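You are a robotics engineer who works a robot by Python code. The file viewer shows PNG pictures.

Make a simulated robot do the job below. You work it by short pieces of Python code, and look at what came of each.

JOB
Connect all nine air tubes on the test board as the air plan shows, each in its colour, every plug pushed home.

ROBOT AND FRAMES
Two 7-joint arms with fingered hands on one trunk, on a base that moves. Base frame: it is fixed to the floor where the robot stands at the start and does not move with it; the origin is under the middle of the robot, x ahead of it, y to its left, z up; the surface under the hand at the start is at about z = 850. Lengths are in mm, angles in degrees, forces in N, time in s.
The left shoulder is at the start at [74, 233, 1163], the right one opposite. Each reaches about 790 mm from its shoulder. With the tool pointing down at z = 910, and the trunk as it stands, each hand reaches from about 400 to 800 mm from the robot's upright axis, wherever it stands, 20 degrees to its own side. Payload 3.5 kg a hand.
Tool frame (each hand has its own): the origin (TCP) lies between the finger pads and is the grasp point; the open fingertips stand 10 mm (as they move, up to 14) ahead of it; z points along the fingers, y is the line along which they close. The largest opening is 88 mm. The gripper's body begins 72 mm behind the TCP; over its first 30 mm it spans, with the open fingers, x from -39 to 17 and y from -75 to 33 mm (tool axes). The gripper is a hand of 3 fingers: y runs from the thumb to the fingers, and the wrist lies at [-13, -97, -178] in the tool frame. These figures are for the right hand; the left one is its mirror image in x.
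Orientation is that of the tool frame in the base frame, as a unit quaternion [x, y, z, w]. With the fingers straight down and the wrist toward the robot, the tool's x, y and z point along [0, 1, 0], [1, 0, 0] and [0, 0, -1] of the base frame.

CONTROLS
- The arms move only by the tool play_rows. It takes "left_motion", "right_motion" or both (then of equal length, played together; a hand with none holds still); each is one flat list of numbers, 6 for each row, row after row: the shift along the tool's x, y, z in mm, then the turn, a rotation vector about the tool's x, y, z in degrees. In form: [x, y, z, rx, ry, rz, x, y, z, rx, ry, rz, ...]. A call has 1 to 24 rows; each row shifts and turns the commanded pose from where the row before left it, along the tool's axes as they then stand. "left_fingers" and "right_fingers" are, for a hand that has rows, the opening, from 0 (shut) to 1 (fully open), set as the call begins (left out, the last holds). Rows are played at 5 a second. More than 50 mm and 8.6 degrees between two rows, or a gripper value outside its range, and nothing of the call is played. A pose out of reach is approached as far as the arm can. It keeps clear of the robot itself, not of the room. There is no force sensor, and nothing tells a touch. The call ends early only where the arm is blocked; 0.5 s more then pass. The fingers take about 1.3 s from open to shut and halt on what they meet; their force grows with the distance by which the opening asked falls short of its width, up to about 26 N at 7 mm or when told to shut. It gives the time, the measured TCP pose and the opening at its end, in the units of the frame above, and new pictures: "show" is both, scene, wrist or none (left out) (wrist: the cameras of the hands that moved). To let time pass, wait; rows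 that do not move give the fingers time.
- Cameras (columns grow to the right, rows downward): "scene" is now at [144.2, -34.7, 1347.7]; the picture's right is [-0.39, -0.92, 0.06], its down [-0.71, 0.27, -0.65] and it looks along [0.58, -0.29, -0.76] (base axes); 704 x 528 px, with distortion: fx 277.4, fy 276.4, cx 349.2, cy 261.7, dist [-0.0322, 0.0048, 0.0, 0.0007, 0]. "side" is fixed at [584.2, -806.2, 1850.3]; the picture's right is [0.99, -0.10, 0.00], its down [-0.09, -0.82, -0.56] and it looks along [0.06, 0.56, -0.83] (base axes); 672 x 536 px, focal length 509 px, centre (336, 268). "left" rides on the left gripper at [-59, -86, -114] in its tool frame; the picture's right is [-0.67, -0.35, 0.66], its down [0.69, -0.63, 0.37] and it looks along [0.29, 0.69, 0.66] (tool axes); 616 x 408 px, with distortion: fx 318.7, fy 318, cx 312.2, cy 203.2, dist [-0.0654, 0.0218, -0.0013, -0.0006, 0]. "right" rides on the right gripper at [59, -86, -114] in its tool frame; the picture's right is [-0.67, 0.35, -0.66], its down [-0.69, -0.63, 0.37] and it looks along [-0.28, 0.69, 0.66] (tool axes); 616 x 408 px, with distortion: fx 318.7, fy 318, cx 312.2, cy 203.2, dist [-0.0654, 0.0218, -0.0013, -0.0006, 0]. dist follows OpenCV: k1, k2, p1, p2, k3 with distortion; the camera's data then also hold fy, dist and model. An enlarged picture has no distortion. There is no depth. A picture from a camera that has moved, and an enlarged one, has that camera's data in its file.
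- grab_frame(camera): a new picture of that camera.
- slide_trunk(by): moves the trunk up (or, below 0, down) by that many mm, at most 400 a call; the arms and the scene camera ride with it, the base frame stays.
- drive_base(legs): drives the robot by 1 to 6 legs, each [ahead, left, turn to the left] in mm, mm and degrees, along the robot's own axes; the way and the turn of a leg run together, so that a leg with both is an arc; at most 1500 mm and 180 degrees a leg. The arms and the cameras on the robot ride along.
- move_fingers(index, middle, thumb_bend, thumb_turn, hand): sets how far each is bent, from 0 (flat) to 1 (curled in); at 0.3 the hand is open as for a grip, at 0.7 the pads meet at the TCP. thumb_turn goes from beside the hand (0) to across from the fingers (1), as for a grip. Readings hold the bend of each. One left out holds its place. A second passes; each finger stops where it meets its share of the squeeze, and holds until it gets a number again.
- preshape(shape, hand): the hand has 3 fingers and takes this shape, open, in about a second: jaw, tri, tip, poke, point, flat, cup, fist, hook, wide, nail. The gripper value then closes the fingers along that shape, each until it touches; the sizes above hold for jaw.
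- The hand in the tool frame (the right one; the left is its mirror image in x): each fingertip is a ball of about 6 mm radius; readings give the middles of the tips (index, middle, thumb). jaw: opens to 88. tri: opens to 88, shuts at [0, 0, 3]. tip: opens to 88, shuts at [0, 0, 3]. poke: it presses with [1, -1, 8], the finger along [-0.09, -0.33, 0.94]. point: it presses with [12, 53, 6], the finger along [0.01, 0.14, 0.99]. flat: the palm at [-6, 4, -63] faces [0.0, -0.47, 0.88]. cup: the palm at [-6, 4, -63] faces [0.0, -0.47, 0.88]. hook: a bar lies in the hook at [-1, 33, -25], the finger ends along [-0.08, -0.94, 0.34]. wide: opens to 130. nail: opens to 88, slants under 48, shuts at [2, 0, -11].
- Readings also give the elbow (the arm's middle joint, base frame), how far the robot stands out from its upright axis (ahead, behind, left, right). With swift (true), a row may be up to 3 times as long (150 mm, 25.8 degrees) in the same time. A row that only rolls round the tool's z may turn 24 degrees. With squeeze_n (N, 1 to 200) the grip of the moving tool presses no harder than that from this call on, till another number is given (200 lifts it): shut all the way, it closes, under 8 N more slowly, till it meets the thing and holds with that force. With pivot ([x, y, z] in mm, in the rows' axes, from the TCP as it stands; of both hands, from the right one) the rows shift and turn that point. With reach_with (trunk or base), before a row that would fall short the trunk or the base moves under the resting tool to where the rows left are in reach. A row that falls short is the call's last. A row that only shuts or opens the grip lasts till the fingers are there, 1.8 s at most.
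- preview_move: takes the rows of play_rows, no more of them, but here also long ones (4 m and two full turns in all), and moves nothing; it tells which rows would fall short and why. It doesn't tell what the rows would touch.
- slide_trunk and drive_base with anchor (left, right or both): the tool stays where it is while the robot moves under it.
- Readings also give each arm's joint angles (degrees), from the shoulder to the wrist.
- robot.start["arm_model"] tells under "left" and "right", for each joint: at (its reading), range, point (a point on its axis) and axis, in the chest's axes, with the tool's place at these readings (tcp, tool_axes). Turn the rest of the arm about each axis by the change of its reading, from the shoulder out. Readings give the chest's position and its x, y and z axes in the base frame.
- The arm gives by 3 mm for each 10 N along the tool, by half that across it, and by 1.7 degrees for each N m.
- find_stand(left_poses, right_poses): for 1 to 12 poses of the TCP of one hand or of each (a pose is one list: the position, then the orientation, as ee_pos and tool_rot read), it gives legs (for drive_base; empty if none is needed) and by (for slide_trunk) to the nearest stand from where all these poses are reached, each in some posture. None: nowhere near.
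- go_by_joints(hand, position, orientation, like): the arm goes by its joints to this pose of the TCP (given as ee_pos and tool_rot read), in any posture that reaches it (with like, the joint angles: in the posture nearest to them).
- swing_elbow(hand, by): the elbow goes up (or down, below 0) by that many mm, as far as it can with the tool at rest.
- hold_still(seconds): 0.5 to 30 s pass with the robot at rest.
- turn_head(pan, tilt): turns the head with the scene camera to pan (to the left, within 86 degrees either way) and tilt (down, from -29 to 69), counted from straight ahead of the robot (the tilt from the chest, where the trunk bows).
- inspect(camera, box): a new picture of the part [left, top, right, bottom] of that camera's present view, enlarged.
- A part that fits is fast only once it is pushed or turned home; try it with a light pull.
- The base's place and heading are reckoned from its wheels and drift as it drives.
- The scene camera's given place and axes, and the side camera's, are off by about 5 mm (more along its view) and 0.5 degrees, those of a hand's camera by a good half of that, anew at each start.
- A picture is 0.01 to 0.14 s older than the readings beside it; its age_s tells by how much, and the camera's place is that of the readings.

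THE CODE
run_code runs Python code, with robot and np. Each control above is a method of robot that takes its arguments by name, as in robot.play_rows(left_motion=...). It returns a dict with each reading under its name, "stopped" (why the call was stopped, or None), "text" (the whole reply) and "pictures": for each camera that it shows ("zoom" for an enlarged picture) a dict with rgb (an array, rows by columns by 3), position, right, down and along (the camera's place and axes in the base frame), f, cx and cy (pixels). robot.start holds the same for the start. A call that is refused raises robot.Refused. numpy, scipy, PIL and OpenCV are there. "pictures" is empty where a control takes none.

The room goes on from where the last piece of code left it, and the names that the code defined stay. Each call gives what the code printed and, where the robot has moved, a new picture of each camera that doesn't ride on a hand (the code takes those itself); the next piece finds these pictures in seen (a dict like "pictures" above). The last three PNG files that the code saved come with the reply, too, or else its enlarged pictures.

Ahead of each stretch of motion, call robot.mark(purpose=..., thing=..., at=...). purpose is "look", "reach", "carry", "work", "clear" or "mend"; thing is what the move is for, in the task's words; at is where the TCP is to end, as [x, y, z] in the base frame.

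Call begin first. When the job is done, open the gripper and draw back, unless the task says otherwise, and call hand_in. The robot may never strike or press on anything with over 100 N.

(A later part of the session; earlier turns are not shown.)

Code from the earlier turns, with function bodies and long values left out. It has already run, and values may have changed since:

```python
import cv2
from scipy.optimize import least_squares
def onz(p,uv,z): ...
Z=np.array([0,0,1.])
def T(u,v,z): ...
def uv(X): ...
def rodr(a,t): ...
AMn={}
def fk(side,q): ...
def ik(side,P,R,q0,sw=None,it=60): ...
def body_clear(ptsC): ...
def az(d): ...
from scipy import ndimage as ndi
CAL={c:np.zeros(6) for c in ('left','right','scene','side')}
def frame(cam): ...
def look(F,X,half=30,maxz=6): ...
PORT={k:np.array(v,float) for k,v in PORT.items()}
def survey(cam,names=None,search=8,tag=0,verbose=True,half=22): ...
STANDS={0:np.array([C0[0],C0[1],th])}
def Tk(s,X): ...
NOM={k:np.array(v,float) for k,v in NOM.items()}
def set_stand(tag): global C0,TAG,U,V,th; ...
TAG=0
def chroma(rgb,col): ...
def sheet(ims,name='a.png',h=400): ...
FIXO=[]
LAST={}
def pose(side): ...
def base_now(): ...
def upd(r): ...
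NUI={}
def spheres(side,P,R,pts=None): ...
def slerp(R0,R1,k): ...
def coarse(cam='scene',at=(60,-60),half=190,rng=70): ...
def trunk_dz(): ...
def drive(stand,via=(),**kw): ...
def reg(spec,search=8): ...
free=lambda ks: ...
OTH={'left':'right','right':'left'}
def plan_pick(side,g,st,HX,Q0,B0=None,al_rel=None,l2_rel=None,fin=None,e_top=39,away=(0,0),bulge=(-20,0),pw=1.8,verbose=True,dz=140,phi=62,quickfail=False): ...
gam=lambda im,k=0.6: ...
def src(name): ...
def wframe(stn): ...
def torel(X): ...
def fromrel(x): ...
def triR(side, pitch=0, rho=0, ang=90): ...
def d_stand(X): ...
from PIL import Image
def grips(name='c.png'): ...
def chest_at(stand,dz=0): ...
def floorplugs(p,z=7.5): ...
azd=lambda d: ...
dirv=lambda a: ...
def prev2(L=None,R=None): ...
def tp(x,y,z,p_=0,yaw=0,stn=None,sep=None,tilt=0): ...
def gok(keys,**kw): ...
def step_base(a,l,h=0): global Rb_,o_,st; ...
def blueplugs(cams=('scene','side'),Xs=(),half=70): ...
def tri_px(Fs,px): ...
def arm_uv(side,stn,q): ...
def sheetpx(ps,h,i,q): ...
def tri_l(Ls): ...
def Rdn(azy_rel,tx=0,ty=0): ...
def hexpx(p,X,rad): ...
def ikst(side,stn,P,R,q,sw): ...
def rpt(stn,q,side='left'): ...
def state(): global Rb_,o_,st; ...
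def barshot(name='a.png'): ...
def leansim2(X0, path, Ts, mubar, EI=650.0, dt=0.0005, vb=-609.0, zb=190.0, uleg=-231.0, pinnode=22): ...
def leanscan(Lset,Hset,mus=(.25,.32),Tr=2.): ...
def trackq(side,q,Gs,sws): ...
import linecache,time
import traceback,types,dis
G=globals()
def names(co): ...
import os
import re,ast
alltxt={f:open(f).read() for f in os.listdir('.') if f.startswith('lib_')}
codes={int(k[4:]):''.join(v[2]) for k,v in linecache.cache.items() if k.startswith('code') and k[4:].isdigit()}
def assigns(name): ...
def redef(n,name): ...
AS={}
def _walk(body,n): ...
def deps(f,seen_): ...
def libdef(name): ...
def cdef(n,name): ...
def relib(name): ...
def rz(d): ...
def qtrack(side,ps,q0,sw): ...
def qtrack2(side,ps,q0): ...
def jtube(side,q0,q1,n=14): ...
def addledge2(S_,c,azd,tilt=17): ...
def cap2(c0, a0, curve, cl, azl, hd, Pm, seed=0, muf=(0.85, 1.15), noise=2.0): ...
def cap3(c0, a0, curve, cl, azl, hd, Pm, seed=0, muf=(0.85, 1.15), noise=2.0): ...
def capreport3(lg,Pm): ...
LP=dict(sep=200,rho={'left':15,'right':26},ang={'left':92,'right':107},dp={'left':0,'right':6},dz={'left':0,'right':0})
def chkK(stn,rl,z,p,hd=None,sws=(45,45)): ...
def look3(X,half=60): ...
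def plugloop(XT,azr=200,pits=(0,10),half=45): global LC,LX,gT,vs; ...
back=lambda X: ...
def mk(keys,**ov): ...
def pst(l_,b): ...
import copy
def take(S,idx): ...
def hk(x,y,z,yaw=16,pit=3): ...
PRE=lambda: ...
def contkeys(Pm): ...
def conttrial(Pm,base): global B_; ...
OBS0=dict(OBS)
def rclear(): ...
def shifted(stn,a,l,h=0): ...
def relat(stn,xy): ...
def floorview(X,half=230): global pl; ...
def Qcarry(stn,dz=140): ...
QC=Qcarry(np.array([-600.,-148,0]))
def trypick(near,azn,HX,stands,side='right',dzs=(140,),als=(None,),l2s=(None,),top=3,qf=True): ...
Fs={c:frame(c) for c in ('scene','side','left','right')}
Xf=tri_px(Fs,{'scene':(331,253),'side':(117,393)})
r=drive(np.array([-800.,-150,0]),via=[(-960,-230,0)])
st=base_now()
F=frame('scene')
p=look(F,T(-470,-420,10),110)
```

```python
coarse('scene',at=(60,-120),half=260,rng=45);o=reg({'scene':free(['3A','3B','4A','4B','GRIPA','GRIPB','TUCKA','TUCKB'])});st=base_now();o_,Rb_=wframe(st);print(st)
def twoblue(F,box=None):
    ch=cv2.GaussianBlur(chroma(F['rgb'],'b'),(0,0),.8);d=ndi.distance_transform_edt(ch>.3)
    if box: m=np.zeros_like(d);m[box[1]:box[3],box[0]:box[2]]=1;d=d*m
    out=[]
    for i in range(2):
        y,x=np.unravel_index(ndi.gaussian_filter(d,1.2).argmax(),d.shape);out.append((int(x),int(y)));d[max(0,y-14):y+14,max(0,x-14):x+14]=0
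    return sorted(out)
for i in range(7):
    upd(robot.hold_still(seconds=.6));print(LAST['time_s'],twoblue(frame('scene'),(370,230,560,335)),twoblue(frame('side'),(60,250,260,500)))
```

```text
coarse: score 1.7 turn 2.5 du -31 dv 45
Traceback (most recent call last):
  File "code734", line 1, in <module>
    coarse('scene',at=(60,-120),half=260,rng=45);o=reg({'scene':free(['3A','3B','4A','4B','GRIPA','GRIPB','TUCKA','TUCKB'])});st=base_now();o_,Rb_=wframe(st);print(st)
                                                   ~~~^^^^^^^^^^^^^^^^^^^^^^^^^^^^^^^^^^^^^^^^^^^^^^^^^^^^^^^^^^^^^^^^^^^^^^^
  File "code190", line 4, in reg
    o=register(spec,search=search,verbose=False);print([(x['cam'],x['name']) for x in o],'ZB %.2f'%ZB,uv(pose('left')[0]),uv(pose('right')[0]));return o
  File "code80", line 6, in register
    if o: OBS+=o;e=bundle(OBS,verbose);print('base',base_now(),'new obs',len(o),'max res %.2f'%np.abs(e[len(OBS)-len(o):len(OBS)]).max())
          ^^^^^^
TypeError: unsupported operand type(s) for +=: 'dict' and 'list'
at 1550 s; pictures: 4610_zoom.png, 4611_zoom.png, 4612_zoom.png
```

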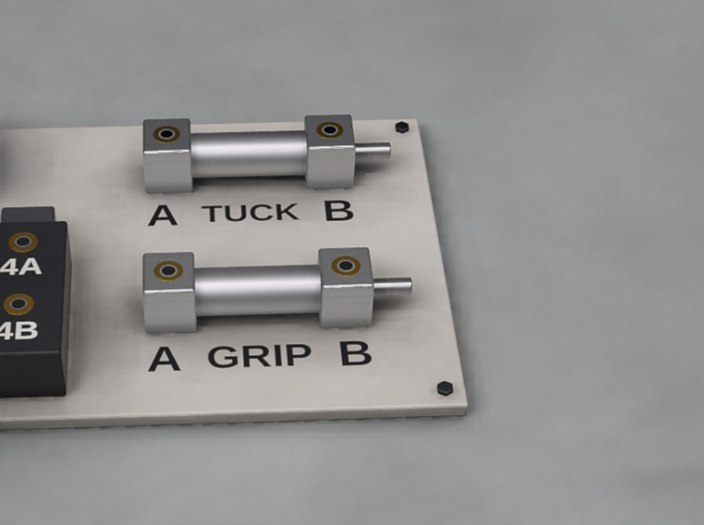

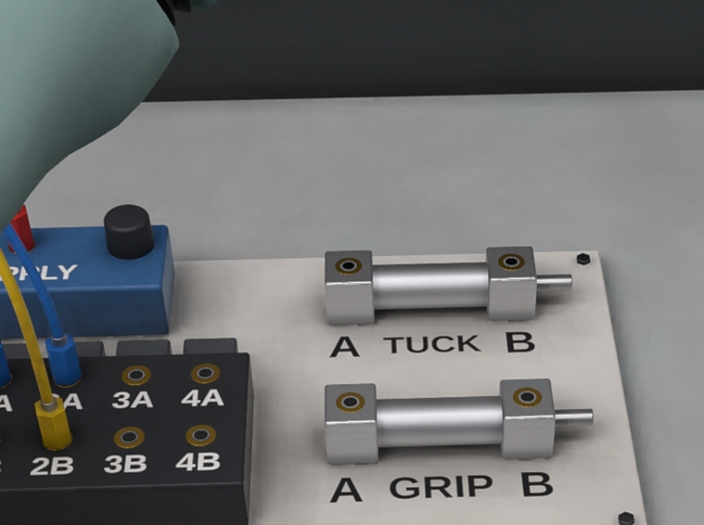

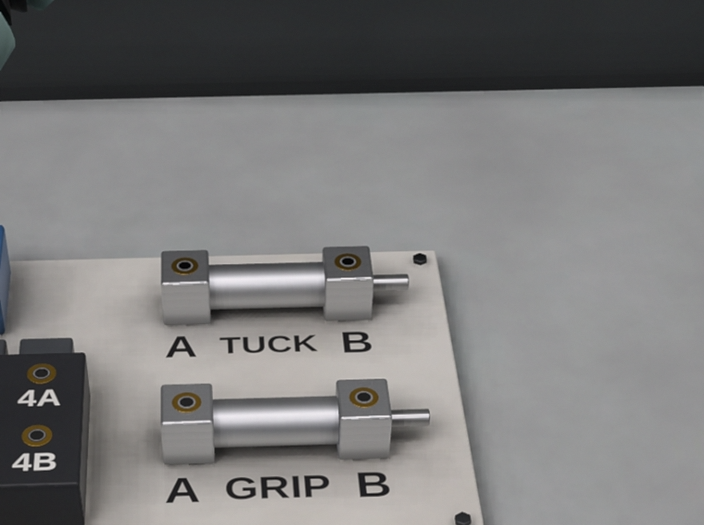

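```python
import gc
cand=[o for o in gc.get_objects() if isinstance(o,list) and len(o)>30 and isinstance(o[0],dict) and 'name' in o[0] and 'cam' in o[0]];print([len(c) for c in cand])
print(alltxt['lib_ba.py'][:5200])
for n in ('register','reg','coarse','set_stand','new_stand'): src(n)
Image.new('RGB',(8,8)).save('a.png')
```

```text
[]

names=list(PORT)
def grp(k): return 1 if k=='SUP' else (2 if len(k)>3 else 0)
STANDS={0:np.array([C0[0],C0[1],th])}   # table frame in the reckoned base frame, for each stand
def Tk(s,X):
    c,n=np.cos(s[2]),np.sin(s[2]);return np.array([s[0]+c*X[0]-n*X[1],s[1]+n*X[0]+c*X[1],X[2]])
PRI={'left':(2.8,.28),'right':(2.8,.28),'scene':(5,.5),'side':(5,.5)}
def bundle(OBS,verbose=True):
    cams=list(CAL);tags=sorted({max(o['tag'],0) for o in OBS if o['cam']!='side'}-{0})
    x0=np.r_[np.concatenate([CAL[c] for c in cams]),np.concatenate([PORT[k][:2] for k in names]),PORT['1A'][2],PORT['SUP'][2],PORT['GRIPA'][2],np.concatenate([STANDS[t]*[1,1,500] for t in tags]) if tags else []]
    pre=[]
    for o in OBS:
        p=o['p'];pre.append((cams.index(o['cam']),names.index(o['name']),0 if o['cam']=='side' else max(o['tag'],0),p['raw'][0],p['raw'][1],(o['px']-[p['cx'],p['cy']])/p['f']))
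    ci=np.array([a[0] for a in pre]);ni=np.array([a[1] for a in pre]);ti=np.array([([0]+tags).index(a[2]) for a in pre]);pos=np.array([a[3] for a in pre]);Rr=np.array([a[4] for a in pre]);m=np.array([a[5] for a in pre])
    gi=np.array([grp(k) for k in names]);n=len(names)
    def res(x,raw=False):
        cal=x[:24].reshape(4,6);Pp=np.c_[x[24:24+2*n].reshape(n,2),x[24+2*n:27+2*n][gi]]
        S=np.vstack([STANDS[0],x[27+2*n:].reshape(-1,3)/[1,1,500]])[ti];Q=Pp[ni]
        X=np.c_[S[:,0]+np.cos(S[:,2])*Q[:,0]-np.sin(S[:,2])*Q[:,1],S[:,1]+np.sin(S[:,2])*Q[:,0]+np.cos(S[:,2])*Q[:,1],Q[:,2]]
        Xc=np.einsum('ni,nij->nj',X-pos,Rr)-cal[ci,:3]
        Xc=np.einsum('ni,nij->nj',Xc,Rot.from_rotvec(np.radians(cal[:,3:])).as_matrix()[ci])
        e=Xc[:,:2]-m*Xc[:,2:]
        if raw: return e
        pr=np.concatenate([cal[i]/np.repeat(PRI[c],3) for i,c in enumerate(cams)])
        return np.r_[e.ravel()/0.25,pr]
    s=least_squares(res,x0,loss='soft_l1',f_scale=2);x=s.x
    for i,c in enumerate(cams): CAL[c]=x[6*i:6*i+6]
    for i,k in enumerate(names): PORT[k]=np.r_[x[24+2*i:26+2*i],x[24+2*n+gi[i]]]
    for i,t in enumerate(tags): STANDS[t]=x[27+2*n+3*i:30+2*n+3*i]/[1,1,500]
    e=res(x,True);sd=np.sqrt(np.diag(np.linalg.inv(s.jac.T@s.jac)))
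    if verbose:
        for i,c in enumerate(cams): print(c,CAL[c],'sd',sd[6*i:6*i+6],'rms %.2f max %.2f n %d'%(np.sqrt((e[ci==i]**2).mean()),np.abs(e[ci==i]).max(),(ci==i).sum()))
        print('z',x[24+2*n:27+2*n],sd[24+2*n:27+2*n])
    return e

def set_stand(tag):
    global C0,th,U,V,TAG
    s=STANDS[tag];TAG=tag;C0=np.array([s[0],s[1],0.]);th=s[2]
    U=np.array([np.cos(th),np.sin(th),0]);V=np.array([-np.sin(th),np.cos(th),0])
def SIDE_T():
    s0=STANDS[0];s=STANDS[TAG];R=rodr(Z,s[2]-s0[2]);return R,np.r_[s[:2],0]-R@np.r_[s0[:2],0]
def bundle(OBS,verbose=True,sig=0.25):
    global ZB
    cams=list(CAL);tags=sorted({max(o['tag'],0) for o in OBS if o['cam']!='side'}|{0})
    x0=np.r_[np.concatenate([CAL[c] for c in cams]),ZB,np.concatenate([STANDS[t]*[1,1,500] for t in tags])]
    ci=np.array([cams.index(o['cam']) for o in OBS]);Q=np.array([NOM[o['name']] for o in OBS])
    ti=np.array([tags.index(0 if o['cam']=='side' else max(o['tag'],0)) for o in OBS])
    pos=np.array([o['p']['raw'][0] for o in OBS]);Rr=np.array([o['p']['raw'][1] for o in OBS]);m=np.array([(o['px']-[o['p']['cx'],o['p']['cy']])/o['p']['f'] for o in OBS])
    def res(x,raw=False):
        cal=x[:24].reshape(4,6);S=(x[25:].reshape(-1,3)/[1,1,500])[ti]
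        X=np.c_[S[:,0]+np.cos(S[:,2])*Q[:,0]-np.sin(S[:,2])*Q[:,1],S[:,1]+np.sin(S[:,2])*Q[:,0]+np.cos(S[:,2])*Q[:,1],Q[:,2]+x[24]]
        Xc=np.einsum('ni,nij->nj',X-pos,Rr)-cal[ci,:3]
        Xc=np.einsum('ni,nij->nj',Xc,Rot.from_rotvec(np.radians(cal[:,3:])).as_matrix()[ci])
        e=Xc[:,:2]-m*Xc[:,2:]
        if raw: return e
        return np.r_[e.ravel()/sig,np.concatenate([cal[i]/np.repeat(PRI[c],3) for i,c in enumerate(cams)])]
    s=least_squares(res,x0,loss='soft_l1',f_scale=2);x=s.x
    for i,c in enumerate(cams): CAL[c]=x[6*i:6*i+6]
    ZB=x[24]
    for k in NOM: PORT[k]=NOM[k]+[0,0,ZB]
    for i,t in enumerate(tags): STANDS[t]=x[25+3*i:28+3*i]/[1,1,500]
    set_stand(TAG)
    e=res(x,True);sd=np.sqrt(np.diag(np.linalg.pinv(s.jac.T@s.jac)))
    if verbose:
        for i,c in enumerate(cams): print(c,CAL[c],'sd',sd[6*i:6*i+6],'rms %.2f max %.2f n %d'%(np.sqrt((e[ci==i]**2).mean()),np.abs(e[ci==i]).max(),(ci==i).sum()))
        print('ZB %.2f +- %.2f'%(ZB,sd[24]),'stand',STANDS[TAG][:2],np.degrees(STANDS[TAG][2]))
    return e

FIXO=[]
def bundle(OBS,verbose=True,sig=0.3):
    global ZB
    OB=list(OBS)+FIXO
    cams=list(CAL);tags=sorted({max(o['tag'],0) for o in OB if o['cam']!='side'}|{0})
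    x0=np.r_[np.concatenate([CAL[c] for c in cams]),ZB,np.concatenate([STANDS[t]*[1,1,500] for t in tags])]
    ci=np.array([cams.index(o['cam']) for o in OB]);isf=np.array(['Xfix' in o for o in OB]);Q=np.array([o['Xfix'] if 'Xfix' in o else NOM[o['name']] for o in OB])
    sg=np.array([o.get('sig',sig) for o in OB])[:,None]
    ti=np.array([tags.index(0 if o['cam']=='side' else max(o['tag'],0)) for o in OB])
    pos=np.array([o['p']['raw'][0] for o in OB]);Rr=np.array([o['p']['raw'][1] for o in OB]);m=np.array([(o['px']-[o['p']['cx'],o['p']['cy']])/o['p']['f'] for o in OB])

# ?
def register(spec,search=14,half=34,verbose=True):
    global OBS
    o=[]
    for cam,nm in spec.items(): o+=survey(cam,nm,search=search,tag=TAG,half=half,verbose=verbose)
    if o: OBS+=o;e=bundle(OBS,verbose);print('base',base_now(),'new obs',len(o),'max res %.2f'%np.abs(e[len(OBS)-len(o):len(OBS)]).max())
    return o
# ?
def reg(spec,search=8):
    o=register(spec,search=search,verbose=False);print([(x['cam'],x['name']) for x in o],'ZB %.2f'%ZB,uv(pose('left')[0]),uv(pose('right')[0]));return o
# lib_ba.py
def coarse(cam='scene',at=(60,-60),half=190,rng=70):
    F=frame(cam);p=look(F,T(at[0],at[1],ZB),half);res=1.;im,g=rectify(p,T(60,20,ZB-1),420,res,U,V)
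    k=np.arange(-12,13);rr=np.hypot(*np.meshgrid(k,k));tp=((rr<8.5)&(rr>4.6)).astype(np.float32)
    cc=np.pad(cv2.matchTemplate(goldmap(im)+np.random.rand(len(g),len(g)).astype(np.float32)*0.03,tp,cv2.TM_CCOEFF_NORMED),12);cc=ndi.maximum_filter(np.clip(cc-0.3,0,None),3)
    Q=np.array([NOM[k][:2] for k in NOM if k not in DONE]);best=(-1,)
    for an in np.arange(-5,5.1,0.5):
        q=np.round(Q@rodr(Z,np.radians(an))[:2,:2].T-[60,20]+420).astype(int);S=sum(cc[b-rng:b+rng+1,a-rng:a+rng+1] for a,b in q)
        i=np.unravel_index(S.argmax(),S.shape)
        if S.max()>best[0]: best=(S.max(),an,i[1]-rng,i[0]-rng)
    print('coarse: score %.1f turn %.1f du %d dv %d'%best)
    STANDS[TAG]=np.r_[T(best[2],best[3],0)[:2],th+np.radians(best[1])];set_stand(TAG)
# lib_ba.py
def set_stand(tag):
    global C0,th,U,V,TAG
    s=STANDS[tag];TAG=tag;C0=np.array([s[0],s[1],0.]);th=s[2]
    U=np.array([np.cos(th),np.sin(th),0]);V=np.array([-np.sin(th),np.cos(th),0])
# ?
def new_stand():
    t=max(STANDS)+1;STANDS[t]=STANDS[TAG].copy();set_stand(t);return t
at 1550 s; pictures: a.png
```

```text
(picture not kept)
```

```python
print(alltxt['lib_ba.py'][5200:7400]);print({k:v.round(2).tolist() for k,v in CAL.items()},len(FIXO),NUI,TAG)
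users=[n for n,f in G.items() if isinstance(f,types.FunctionType) and any(m=='OBS' for m,c in names(f.__code__))] if callable(names) else None
print(users);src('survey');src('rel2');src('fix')
```

```text
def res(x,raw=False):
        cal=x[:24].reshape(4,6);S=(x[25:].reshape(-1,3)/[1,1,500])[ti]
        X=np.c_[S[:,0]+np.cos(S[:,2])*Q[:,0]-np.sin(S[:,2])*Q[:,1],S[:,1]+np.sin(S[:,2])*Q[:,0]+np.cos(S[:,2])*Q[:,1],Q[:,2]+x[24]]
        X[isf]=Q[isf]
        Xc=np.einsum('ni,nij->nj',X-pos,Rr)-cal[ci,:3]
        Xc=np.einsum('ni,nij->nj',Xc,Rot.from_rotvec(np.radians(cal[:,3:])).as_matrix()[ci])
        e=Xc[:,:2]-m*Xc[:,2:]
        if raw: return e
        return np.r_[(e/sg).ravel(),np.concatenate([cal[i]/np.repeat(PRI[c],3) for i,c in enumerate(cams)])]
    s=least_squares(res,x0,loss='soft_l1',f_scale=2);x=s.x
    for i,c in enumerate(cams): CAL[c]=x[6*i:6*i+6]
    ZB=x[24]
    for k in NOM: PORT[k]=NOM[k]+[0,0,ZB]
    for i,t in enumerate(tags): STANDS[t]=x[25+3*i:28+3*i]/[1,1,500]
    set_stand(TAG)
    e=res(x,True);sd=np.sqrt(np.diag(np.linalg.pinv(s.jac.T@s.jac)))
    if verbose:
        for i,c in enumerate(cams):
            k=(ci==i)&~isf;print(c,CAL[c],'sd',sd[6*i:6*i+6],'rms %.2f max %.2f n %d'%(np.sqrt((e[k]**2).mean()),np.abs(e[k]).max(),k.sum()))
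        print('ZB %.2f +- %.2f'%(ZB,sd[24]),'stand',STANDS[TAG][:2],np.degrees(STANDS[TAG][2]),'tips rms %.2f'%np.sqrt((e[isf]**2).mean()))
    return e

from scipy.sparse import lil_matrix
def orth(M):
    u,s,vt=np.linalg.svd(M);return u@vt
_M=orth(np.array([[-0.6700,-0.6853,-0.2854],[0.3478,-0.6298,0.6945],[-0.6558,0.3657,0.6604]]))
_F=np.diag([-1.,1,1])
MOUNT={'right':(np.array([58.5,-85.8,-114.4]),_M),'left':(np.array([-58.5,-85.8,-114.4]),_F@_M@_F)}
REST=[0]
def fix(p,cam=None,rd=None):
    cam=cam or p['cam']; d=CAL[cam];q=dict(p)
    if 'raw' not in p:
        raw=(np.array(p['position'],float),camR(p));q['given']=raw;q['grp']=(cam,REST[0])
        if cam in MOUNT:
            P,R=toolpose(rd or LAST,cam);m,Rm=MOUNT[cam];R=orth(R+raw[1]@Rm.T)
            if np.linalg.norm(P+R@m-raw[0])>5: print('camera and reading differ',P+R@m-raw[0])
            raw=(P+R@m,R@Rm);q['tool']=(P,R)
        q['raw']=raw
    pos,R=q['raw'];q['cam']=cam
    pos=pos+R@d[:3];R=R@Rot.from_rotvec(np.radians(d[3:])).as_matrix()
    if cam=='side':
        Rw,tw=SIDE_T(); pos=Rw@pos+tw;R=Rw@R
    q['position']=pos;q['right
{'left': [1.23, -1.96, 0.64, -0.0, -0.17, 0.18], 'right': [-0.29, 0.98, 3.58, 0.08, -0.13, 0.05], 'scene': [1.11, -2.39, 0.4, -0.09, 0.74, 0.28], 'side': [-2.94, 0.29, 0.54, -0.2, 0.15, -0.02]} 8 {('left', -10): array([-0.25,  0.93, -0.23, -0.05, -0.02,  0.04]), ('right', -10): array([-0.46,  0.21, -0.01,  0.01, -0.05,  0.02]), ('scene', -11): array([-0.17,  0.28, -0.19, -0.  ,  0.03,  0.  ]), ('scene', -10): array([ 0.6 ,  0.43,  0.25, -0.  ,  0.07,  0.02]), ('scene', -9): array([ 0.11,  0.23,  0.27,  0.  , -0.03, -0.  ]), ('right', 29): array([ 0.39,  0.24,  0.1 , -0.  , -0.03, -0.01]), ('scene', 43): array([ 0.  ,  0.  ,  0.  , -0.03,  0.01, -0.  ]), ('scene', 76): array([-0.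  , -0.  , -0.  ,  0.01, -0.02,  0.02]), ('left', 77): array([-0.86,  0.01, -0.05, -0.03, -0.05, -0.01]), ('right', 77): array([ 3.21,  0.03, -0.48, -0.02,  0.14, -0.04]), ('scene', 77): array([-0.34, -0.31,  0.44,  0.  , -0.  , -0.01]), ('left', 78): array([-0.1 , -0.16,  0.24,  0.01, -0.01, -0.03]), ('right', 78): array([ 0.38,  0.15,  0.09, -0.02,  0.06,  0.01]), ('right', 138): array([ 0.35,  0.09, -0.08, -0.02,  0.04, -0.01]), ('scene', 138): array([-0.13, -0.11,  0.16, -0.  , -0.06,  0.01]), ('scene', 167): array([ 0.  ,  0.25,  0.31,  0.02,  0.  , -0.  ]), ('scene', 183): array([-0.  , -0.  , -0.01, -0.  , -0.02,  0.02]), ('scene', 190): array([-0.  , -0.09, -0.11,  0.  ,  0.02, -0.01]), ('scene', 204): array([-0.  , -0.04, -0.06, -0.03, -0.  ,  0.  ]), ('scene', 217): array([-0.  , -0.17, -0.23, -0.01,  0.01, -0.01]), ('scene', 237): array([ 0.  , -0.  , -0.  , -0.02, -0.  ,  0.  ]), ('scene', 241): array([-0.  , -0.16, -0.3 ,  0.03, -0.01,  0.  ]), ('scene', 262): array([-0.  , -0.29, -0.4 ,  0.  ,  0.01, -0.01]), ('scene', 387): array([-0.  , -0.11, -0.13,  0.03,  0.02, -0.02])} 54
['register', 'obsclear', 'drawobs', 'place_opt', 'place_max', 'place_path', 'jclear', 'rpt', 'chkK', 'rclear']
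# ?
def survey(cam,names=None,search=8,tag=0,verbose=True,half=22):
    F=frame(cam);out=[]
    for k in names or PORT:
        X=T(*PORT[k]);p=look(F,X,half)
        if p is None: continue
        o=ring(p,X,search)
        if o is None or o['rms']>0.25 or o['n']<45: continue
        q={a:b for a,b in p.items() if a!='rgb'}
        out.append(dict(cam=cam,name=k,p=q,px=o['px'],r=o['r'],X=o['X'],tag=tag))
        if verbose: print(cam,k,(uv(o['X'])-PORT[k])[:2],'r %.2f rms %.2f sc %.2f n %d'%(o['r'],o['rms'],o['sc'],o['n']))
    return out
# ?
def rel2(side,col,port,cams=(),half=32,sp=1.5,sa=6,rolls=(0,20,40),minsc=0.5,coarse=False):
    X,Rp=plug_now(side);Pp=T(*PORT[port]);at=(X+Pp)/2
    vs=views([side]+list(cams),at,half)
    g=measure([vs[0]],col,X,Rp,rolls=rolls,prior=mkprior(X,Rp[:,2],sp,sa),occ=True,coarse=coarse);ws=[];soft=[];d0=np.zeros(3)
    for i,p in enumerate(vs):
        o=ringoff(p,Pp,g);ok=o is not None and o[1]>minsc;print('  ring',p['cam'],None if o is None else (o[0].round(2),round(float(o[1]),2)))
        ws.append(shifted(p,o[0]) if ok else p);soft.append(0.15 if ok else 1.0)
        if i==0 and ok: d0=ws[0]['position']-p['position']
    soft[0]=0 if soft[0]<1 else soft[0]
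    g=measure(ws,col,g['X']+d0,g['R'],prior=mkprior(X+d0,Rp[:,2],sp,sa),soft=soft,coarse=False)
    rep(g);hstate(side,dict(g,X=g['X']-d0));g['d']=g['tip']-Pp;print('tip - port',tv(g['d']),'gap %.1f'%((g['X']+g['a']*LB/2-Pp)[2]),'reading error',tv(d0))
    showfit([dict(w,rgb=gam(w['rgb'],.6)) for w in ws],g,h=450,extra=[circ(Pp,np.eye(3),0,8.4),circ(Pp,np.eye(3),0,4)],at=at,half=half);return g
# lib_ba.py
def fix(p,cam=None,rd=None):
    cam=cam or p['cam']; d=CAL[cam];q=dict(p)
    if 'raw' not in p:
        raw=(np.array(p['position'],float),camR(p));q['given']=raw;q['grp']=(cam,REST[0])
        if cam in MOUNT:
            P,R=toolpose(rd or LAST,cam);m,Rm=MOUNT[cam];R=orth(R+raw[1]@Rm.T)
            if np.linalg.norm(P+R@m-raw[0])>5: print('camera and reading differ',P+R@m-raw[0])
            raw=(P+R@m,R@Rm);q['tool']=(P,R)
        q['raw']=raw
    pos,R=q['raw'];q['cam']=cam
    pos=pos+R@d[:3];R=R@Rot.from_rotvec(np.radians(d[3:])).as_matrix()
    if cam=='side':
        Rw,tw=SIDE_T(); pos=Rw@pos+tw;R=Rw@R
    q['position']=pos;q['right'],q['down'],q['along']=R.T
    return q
at 1550 s; pictures: none, as the robot has not moved
```

```python
gnames=names;stshift=shifted;GG=globals()
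def relib(name):
    for f in sorted(alltxt,key=os.path.getmtime):
        t=alltxt[f]
        for s in ast.parse(t).body:
            if isinstance(s,ast.FunctionDef) and s.name==name: exec(ast.get_source_segment(t,s),GG)
def audit(n0):
    cs={int(k[4:]):''.join(v[2]) for k,v in linecache.cache.items() if k.startswith('code') and k[4:].isdigit()};AS.clear()
    for n in sorted(cs):
        try: _walk(ast.parse(cs[n]).body,n)
        except: pass
    libn=set()
    for t in alltxt.values():
        for s in ast.parse(t).body:
            if isinstance(s,ast.FunctionDef): libn.add(s.name)
            if isinstance(s,ast.Assign): libn|={x.id for tg in s.targets for x in ast.walk(tg) if isinstance(x,ast.Name)}
    used={}
    for n,f in list(GG.items()):
        if isinstance(f,types.FunctionType) and f.__globals__ is GG:
            fn=f.__code__.co_filename;nf=int(fn[4:]) if fn.startswith('code') else 0
            if nf<345:
                for m,c in gnames(f.__code__): used.setdefault(m,[]).append(n)
    for m,a in AS.items():
        if a[-1][0]>=n0 and (m in libn or m in used and any(x[1]=='def' and x[0]<345 for x in a)): print(m,a[-2:],'lib' if m in libn else '',used.get(m,[])[:4])
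def gnames(co):
    out={(i.argval,bool(i.arg&1)) for i in dis.get_instructions(co) if i.opname=='LOAD_GLOBAL'}
    for c in co.co_consts:
        if isinstance(c,types.CodeType): out|=gnames(c)
    return out
audit(345);relib('shifted');names=list(PORT)
def register(spec,search=14,half=34,verbose=True):
    o=[]
    for cam,nm in spec.items(): o+=survey(cam,nm,search=search,tag=TAG,half=half,verbose=False)
    if len(o)<3: print('too few rings',len(o));return o
    Q=np.array([NOM[x['name']][:2] for x in o]);Xm=np.array([x['X'][:2] for x in o]);f=lambda s:np.array([Tk(s,[*q,0])[:2] for q in Q])-Xm
    s=least_squares(lambda s:f(s/[1,1,500]).ravel(),STANDS[TAG]*[1,1,500],loss='soft_l1',f_scale=.7).x/[1,1,500];STANDS[TAG]=s;set_stand(TAG);print('base',base_now(),'rings',len(o),'max res %.2f'%np.abs(f(s)).max());return o
o=reg({'scene':free(['3A','3B','4A','4B','GRIPA','GRIPB','TUCKA','TUCKB'])});st=base_now();o_,Rb_=wframe(st)
def twoblue(F,box=None):
    ch=cv2.GaussianBlur(chroma(F['rgb'],'b'),(0,0),.8);d=ndi.distance_transform_edt(ch>.3)
    if box: m=np.zeros_like(d);m[box[1]:box[3],box[0]:box[2]]=1;d=d*m
    out=[]
    for i in range(2):
        y,x=np.unravel_index(ndi.gaussian_filter(d,1.2).argmax(),d.shape);out.append((int(x),int(y)));d[max(0,y-14):y+14,max(0,x-14):x+14]=0
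    return sorted(out)
for i in range(6):
    upd(robot.hold_still(seconds=.6));print(LAST['time_s'],twoblue(frame('scene'),(370,250,560,335)),twoblue(frame('side'),(60,250,260,500)))
Image.new('RGB',(8,8)).save('a.png')
```

```text
ray [(411, 'def'), (413, 'def')]  ['onz', 'tri', 'ony']
LS [(630, '='), (670, '=')] lib ['sil_samples', 'overlay', 'fit1', 'hidden']
RS [(607, '='), (670, '=')] lib ['sil_samples', 'overlay', 'model_edges', 'hidden']
off [(226, 'def'), (640, '=')]  ['try_stand', 'at_lean']
register [(80, 'def'), (737, 'def')]  ['reg']
scan2 [(108, 'def'), (577, 'def')]  ['stand_search']
foot_clear [(276, 'def'), (450, 'def')]  ['foot_path']
d_stand [(387, 'def')] lib ['postures', 'sim', 'hand_clear', 'drive_check']
chest_at [(433, 'def')] lib ['descent', 'vsim', 'plan_two', 'plan_down']
rep [(502, 'def'), (569, 'def')] lib ['chk', 'two', 'rel', 'flat']
TL [(633, '='), (670, '=')] lib ['rod_solve', 'rod_path', 'rod2']
names [(667, 'def'), (737, '=')] lib []
shifted [(713, 'def')] lib ['rel', '_rel', 'inbore', 'truez']
base [-778.85 -154.18   -2.02] rings 8 max res 0.23
[('scene', '3A'), ('scene', '3B'), ('scene', '4A'), ('scene', '4B'), ('scene', 'GRIPA'), ('scene', 'GRIPB'), ('scene', 'TUCKA'), ('scene', 'TUCKB')] ZB 895.37 [-219.1  -327.26 1297.4 ] [-297.97 -507.5  1298.3 ]
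1553.0 [(412, 260), (463, 319)] [(87, 365), (217, 350)]
1553.6 [(412, 260), (463, 319)] [(87, 365), (217, 350)]
1554.2 [(412, 260), (463, 319)] [(87, 364), (216, 349)]
1554.8 [(412, 260), (463, 319)] [(87, 364), (216, 349)]
1555.4 [(412, 260), (463, 319)] [(87, 365), (217, 350)]
1556.0 [(412, 260), (463, 319)] [(87, 365), (217, 350)]
at 1556 s; pictures: scene, side, a.png
```

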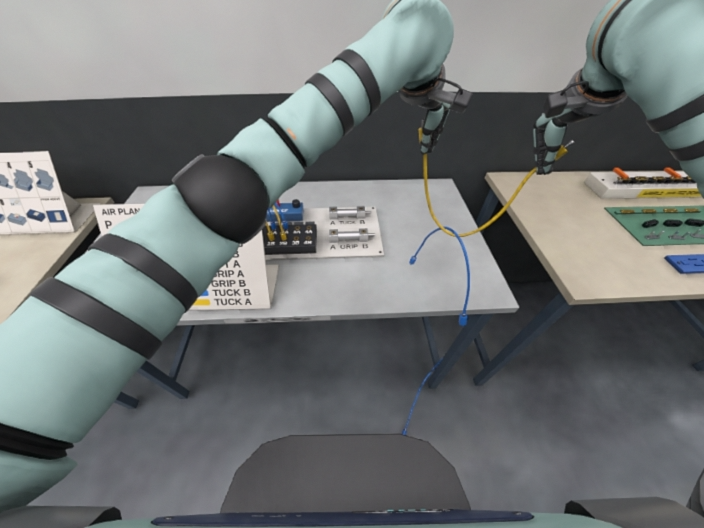

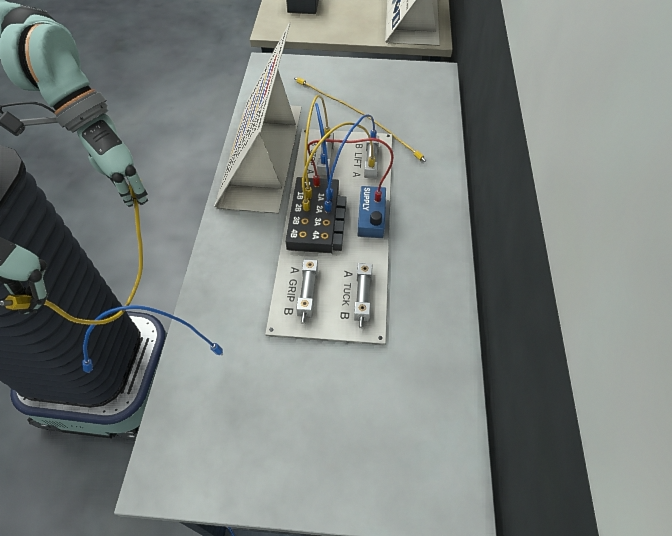

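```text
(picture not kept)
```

```python
OBS=dict(OBS0);B2F=uv(fromrel([327,-277,12]));print('floor plug',B2F.round());FP=np.array([B2F[:2],B2F[:2]+27*dirv(150)])
Fs={c:frame(c) for c in ('scene','side')};Xf=tri_px(Fs,{'scene':(412,260),'side':(217,350)});Xn=tri_px(Fs,{'scene':(463,319),'side':(87,365)});print(uv(Xf).round(),uv(Xn).round(),azd(uv(Xf)[:2]-uv(Xn)[:2]))
robot.mark(purpose='carry',thing='blue tube',at=fromrel([750,-243,1298]).round().tolist())
step_base(221,0);upd(robot.hold_still(seconds=4))
o=reg({'scene':free(['3A','3B','4A','4B','GRIPA','GRIPB','TUCKA','TUCKB'])},search=14);st=base_now();o_,Rb_=wframe(st)
for i in range(3):
    upd(robot.hold_still(seconds=.7));Fs={c:frame(c) for c in ('scene','side')};a_=twoblue(Fs['scene'],(385,235,560,335));b_=twoblue(Fs['side'],(100,335,400,500));print(a_,b_)
Image.new('RGB',(8,8)).save('a.png')
```

```text
floor plug [-462. -443.   12.]
[-158. -379.  916.] [-383. -448.  957.] 17.183929811856967
t 1558.3 [-558.91 -161.29   -1.72] None
base [-560.51 -160.66   -1.95] rings 8 max res 0.14
[('scene', '3A'), ('scene', '3B'), ('scene', '4A'), ('scene', '4B'), ('scene', 'GRIPA'), ('scene', 'GRIPB'), ('scene', 'TUCKA'), ('scene', 'TUCKB')] ZB 895.37 [  -0.08 -334.88 1299.  ] [ -80.83 -515.55 1298.4 ]
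[(394, 298), (462, 281)] [(260, 344), (285, 433)]
[(398, 297), (466, 271)] [(259, 340), (285, 429)]
[(397, 299), (464, 274)] [(260, 343), (286, 430)]
at 1570 s; pictures: scene, side, a.png
```

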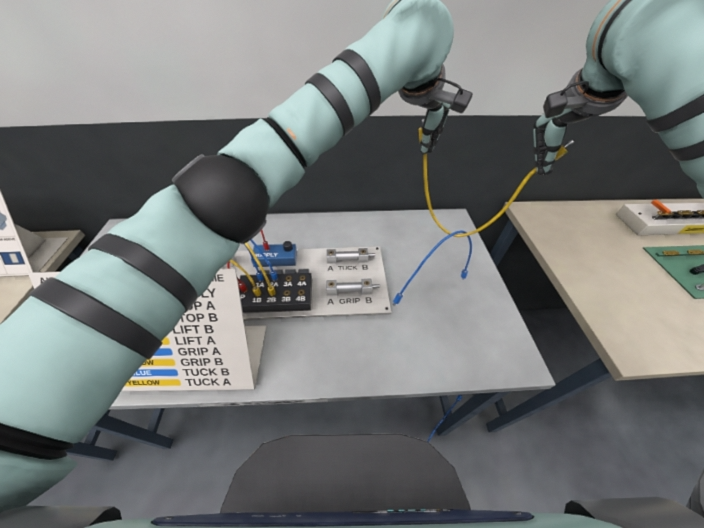

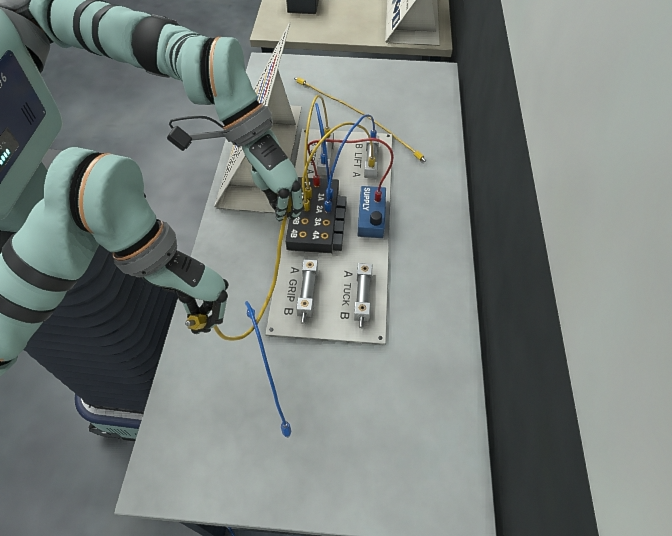

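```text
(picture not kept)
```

```python
def arch_now(gn,gf):
    r=blueplugs(Xs=(gn,gf),half=55);print('arch az %.0f'%azd(uv(r[1])[:2]-uv(r[0])[:2]));return r
Fs={c:frame(c) for c in ('scene','side')};Xf=tri_px(Fs,{'scene':(464,274),'side':(286,430)});Xn=tri_px(Fs,{'scene':(397,299),'side':(250,308)});print(uv(Xn).round(),uv(Xf).round())
def tpu(u,v,z,hd,sep=200,angs=(92,107),rhos=(15,22),p=-4,dzs=(0,0)):
    global LP
    L0=LP;LP=dict(L0,ang=dict(left=angs[0],right=angs[1]),rho=dict(left=rhos[0],right=rhos[1]),dz=dict(left=dzs[0],right=dzs[1]));x,y,_=torel(T(u,v,0))
    try: return tp(x,y,z,p,yaw=hd-st[2],sep=sep)
    finally: LP=L0
def seqcheck(ks,dzs,q=None):
    q=q or {s_:np.array(LAST[s_+'_joint angles'],float) for s_ in OTH};prev={s_:pose(s_) for s_ in OTH};d0=trunk_dz()
    for k,d1 in zip(ks,dzs):
        out=''
        for s_ in ('left','right'):
            w=[1e9,0,1e9,1e9,1e9];lim_=AMn[s_]['lim']
            for f in np.linspace(0,1,9)[1:]:
                pc,Rc=chest_at(st,d0+(d1-d0)*f);P=prev[s_][0]+(k[s_][0]-prev[s_][0])*f;R=slerp(prev[s_][1],k[s_][1],f);q[s_],e=ik(s_,Rc.T@(P-pc),Rc.T@R,q[s_],None,40);pts=fk(s_,q[s_])[2];S=spheres(s_,P,R,pts@Rc.T+pc)
                w=[min(w[0],np.minimum(q[s_]-lim_[:,0],lim_[:,1]-q[s_]).min()),max(w[1],e),min(w[2],(d_stand(S[:,:3])-S[:,3]).min()),min(w[3],(S[:,2]-S[:,3]).min()-849),min(w[4],body_clear(pts))]
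            out+=' %s %s q%s lim %.0f err %.0f stand %.0f table %.0f body %.0f |'%(s_[0],uv(k[s_][0]).round().astype(int).tolist(),q[s_].round().astype(int).tolist(),*w)
        print(out);prev=k;d0=d1
    return q
ks=[tpu(-15,-405,1290,24,rhos=(30,5)),tpu(-5,-425,1205,24,rhos=(35,0)),tpu(5,-425,1030,26,rhos=(35,0)),tpu(5,-425,975,38,sep=300,angs=(72,90),rhos=(40,-15)),tpu(5,-425,893,47,sep=392,angs=(48,70),rhos=(45,-25))]
seqcheck(ks,[178,178,10,10,10]);Image.new('RGB',(8,8)).save('a.png')
```

```text
[-101. -306.  961.] [   1. -526.  917.]
 l [-56, -314, 1293] q[92, -1, -41, 61, 75, -125, 100] lim 22 err 0 stand 233 table 443 body 152 | r [26, -495, 1293] q[67, 42, -13, 71, 87, -120, 21] lim 26 err 0 stand 412 table 395 body 257 |
 l [-46, -334, 1208] q[85, -4, -48, 58, 65, -108, 90] lim 19 err 0 stand 204 table 359 body 148 | r [36, -515, 1208] q[56, 41, -13, 73, 75, -107, 16] lim 45 err 0 stand 381 table 347 body 252 |
 l [-39, -335, 1033] q[89, -2, -46, 68, 68, -122, 101] lim 19 err 0 stand 70 table 184 body 148 | r [49, -514, 1033] q[59, 45, -9, 83, 81, -113, 21] lim 51 err 0 stand 228 table 154 body 251 |
 l [-88, -306, 978] q[70, 6, -55, 100, 51, -122, 123] lim 22 err 0 stand -4 table 116 body 147 | r [98, -543, 978] q[67, 40, -6, 49, 79, -99, 4] lim 47 err 0 stand 230 table 133 body 255 |
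 l [-140, -290, 895] q[56, 13, -79, 109, 11, -112, 146] lim 26 err 0 stand -13 table 29 body 77 | r [149, -559, 896] q[71, 32, 30, 25, 49, -101, -7] lim 22 err 88 stand 191 table 46 body 244 |
at 1570 s; pictures: a.png
```

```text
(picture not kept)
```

```python
def endpose(side,u,v,z,toward,tilt,rho):
    # the tube leaves the hand 'tilt' degrees from the vertical, heading to azimuth 'toward'
    hd=toward+90 if side=='left' else toward-90;ang=(92 if side=='left' else 125)-tilt;x,y,_=torel(T(u,v,0));R=Rb_@rodr(Z,np.radians(hd-st[2]))@triR(side,-4+LP['dp'][side],rho,ang);return T(u,v,z)-R@np.array([0,0,3.]),R
for dzz in (150,110):
  for rr in (-25,-55):
    print('trunk',dzz,'rho r',rr)
    ks=[tpu(-15,-405,1290,24,rhos=(30,5)),tpu(5,-425,1030,26,rhos=(35,0))]
    ks+=[dict(left=endpose('left',-150,-298,890,-40,45,40),right=endpose('right',85,-510,1000,132,25,rr*.6))]
    ks+=[dict(left=endpose('left',-160,-290,1000,-40,45,40),right=endpose('right',140,-560,890,135,50,rr))]
    seqcheck(ks,[178,dzz,dzz,40])
```

```text
trunk 150 rho r -25
 l [-56, -314, 1293] q[92, -1, -41, 61, 75, -125, 100] lim 22 err 0 stand 233 table 443 body 152 | r [26, -495, 1293] q[67, 42, -13, 71, 87, -120, 21] lim 26 err 0 stand 412 table 395 body 257 |
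 l [-39, -335, 1033] q[75, -8, -61, 47, 51, -87, 88] lim 15 err 0 stand 162 table 184 body 129 | r [49, -514, 1033] q[46, 34, -16, 64, 61, -82, 0] lim 48 err 0 stand 310 table 187 body 226 |
 l [-152, -297, 892] q[38, 1, -86, 72, -13, -88, 158] lim 14 err 0 stand 113 table 27 body 53 | r [85, -509, 1003] q[55, 29, -14, 40, 64, -68, -16] lim 38 err 0 stand 299 table 156 body 221 |
 l [-162, -289, 1002] q[43, 1, -64, 115, 6, -120, 130] lim 18 err 0 stand 42 table 40 body 47 | r [141, -560, 893] q[67, 31, 20, 25, 52, -91, -10] lim 12 err 72 stand 196 table 44 body 224 |
trunk 150 rho r -55
 l [-56, -314, 1293] q[92, -1, -41, 61, 75, -125, 100] lim 22 err 0 stand 233 table 443 body 152 | r [26, -495, 1293] q[67, 42, -13, 71, 87, -120, 21] lim 26 err 0 stand 412 table 395 body 257 |
 l [-39, -335, 1033] q[75, -8, -61, 47, 51, -87, 88] lim 15 err 0 stand 162 table 184 body 129 | r [49, -514, 1033] q[46, 34, -16, 64, 61, -82, 0] lim 48 err 0 stand 310 table 187 body 226 |
 l [-152, -297, 892] q[38, 1, -86, 72, -13, -88, 158] lim 14 err 0 stand 113 table 27 body 53 | r [85, -509, 1003] q[50, 29, -16, 51, 49, -68, 11] lim 49 err 0 stand 307 table 154 body 214 |
 l [-162, -289, 1002] q[43, 1, -64, 115, 6, -120, 130] lim 18 err 0 stand 42 table 40 body 47 | r [141, -560, 893] q[80, 30, -20, 2, 61, -68, 14] lim 0 err 48 stand 212 table 42 body 217 |
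trunk 110 rho r -25
 l [-56, -314, 1293] q[92, -1, -41, 61, 75, -125, 100] lim 22 err 0 stand 233 table 443 body 152 | r [26, -495, 1293] q[67, 42, -13, 71, 87, -120, 21] lim 26 err 0 stand 412 table 395 body 257 |
 l [-39, -335, 1033] q[78, -6, -57, 54, 55, -96, 91] lim 17 err 0 stand 133 table 184 body 139 | r [49, -514, 1033] q[48, 37, -14, 70, 65, -90, 6] lim 47 err 0 stand 294 table 187 body 237 |
 l [-152, -297, 892] q[41, 4, -84, 83, -6, -96, 154] lim 18 err 0 stand 81 table 27 body 67 | r [85, -509, 1003] q[55, 33, -13, 50, 66, -78, -8] lim 48 err 0 stand 297 table 156 body 231 |
 l [-162, -289, 1002] q[45, 2, -65, 115, 8, -122, 133] lim 20 err 0 stand 37 table 40 body 47 | r [141, -560, 893] q[75, 33, 20, 8, 48, -80, -18] lim 6 err 76 stand 196 table 44 body 231 |
trunk 110 rho r -55
 l [-56, -314, 1293] q[92, -1, -41, 61, 75, -125, 100] lim 22 err 0 stand 233 table 443 body 152 | r [26, -495, 1293] q[67, 42, -13, 71, 87, -120, 21] lim 26 err 0 stand 412 table 395 body 257 |
 l [-39, -335, 1033] q[78, -6, -57, 54, 55, -96, 91] lim 17 err 0 stand 133 table 184 body 139 | r [49, -514, 1033] q[48, 37, -14, 70, 65, -90, 6] lim 47 err 0 stand 294 table 187 body 237 |
 l [-152, -297, 892] q[41, 4, -84, 83, -6, -96, 154] lim 18 err 0 stand 81 table 27 body 67 | r [85, -509, 1003] q[51, 32, -14, 59, 52, -77, 17] lim 55 err 0 stand 296 table 154 body 225 |
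 l [-162, -289, 1002] q[45, 2, -65, 115, 8, -122, 133] lim 20 err 0 stand 37 table 40 body 47 | r [141, -560, 893] q[68, 34, -16, 29, 60, -81, 28] lim 25 err 43 stand 212 table 42 body 226 |
at 1570 s; pictures: none, as the robot has not moved
```

```python
robot.mark(purpose='carry',thing='blue tube',at=T(-10,-410,1285).round().tolist())
r=gok([tpu(-28,-415,1293,0,rhos=(22,14)),tpu(-10,-410,1285,25,rhos=(30,5))],step=10,astep=2.);upd(robot.hold_still(seconds=3))
def archlook():
    Fs={c:frame(c) for c in ('scene','side')};sheet([gam(look(Fs['scene'],T(0,-430,950),300)['rgb'],.8),gam(look(Fs['side'],T(0,-430,950),330)['rgb'],.8)],'a.png',520)
for i in range(2):
    upd(robot.hold_still(seconds=.7));arch_now(T(-130,-360,950),T(90,-465,905))
archlook();print(LAST['left_fingertips'],LAST['right_fingertips'])
```

```text
left 22 rows t 1575.2 tcp rel [ 513.  -141.  1287.4] miss [-0.1  0.5 -0.6] 0.4 deg grip 0.0 q [  93   -1  -41   62   77 -127  102] elbow [ 309.  112. 1348.]
right 22 rows t 1575.2 tcp rel [ 604.7 -318.6 1287.9] miss [0.9 0.1 0. ] 0.2 deg grip 0.2 q [  68   43  -14   72   89 -120   21] elbow [ 296. -382. 1302.]
blue plug uv [-111. -411.  980.] rel [ 457. -235.  980.] miss [46.6, 46.6]
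blue plug uv [  94. -372.  901.] rel [ 662. -188.  901.] miss [0.5, 0.5]
arch az 11
blue plug uv [-111. -411.  980.] rel [ 457. -235.  980.] miss [46.5, 46.5]
blue plug uv [  94. -371.  901.] rel [ 662. -188.  901.] miss [0.4, 0.4]
arch az 11
[[-6.9, -1.2, 1.6], [8.0, 3.5, 6.3], [0.5, -7.2, 2.3]] [[8.2, -0.6, 1.5], [-6.5, 0.2, 3.3], [0.8, 1.3, 2.2]]
at 1580 s; pictures: scene, side, a.png
```

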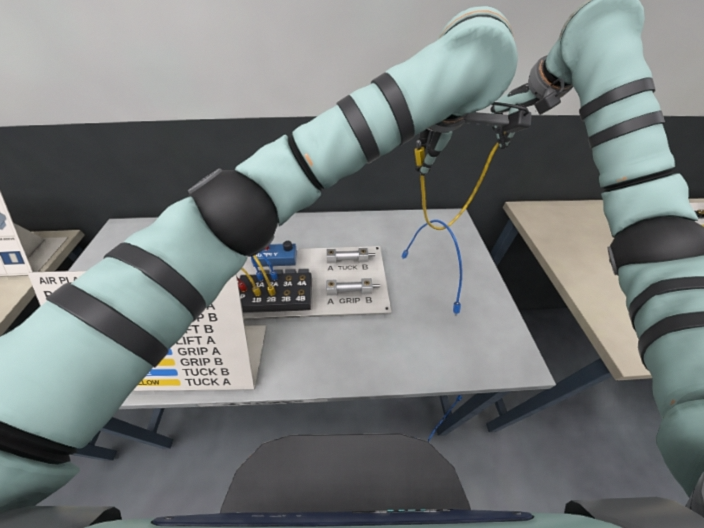

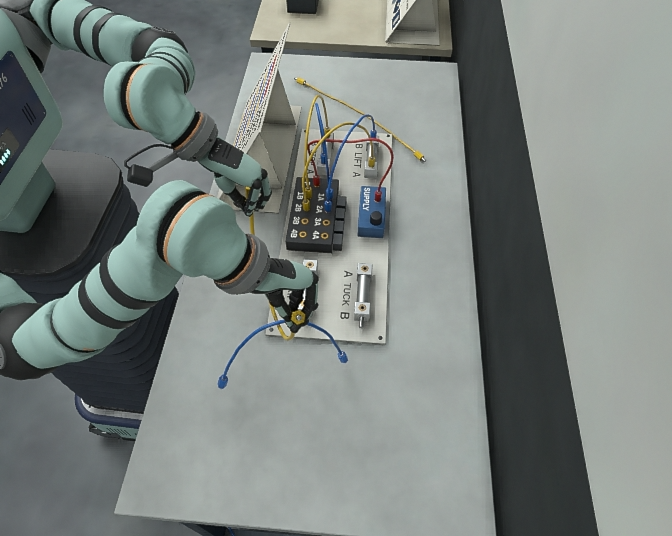

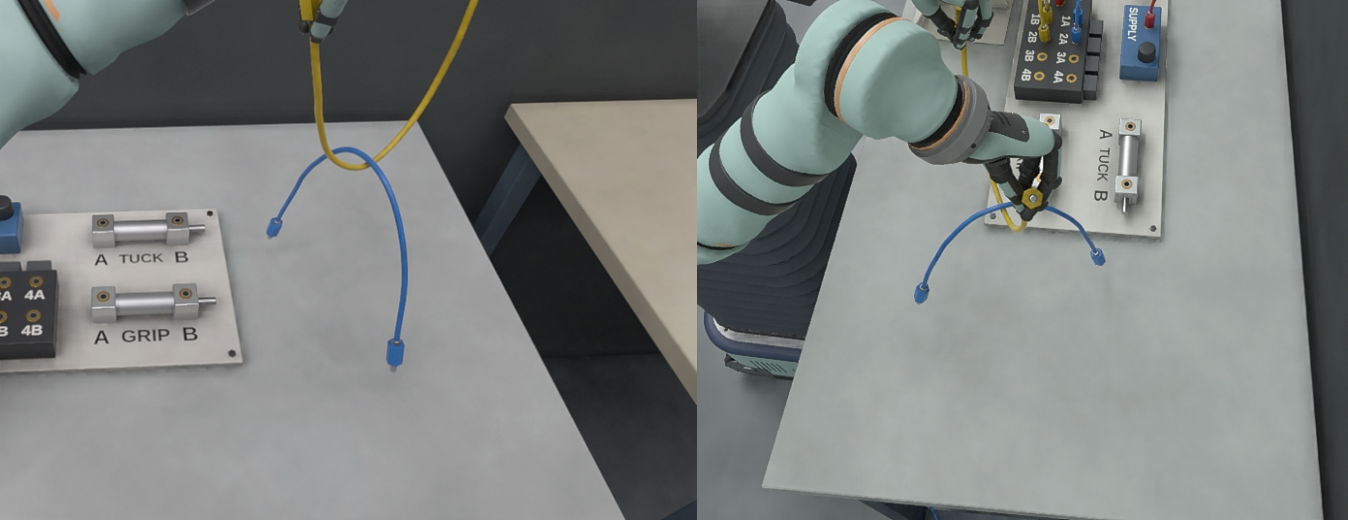

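```python
robot.mark(purpose='carry',thing='blue tube',at=T(3,-408,1232).round().tolist())
r=gok([tpu(-8,-452,1275,22,rhos=(35,5)),tpu(-3,-456,1232,22,rhos=(35,5)),tpu(3,-408,1226,22,rhos=(35,3))],step=9,astep=2.);upd(robot.hold_still(seconds=1))
arch_now(T(-125,-400,890),T(125,-420,872));archlook()
```

```text
left 20 rows t 1584.9 tcp rel [ 533.1 -136.1 1229.1] miss [2.3 0.6 0.1] 0.2 deg grip 0.0 q [ 98  10 -68  64  86 -97  93] elbow [ 323.  150. 1378.]
right 20 rows t 1584.9 tcp rel [ 612.6 -319.2 1229.4] miss [ 0.5 -0.6  0.5] 0.1 deg grip 0.2 q [  61   41  -14   74   80 -113   21] elbow [ 288. -380. 1264.]
blue plug uv [-109. -453.  871.] rel [ 461. -277.  871.] miss [0.6, 0.6]
blue plug uv [ 135. -359.  868.] rel [ 702. -174.  868.] miss [0.1, 0.1]
arch az 21
at 1586 s; pictures: scene, side, a.png
```

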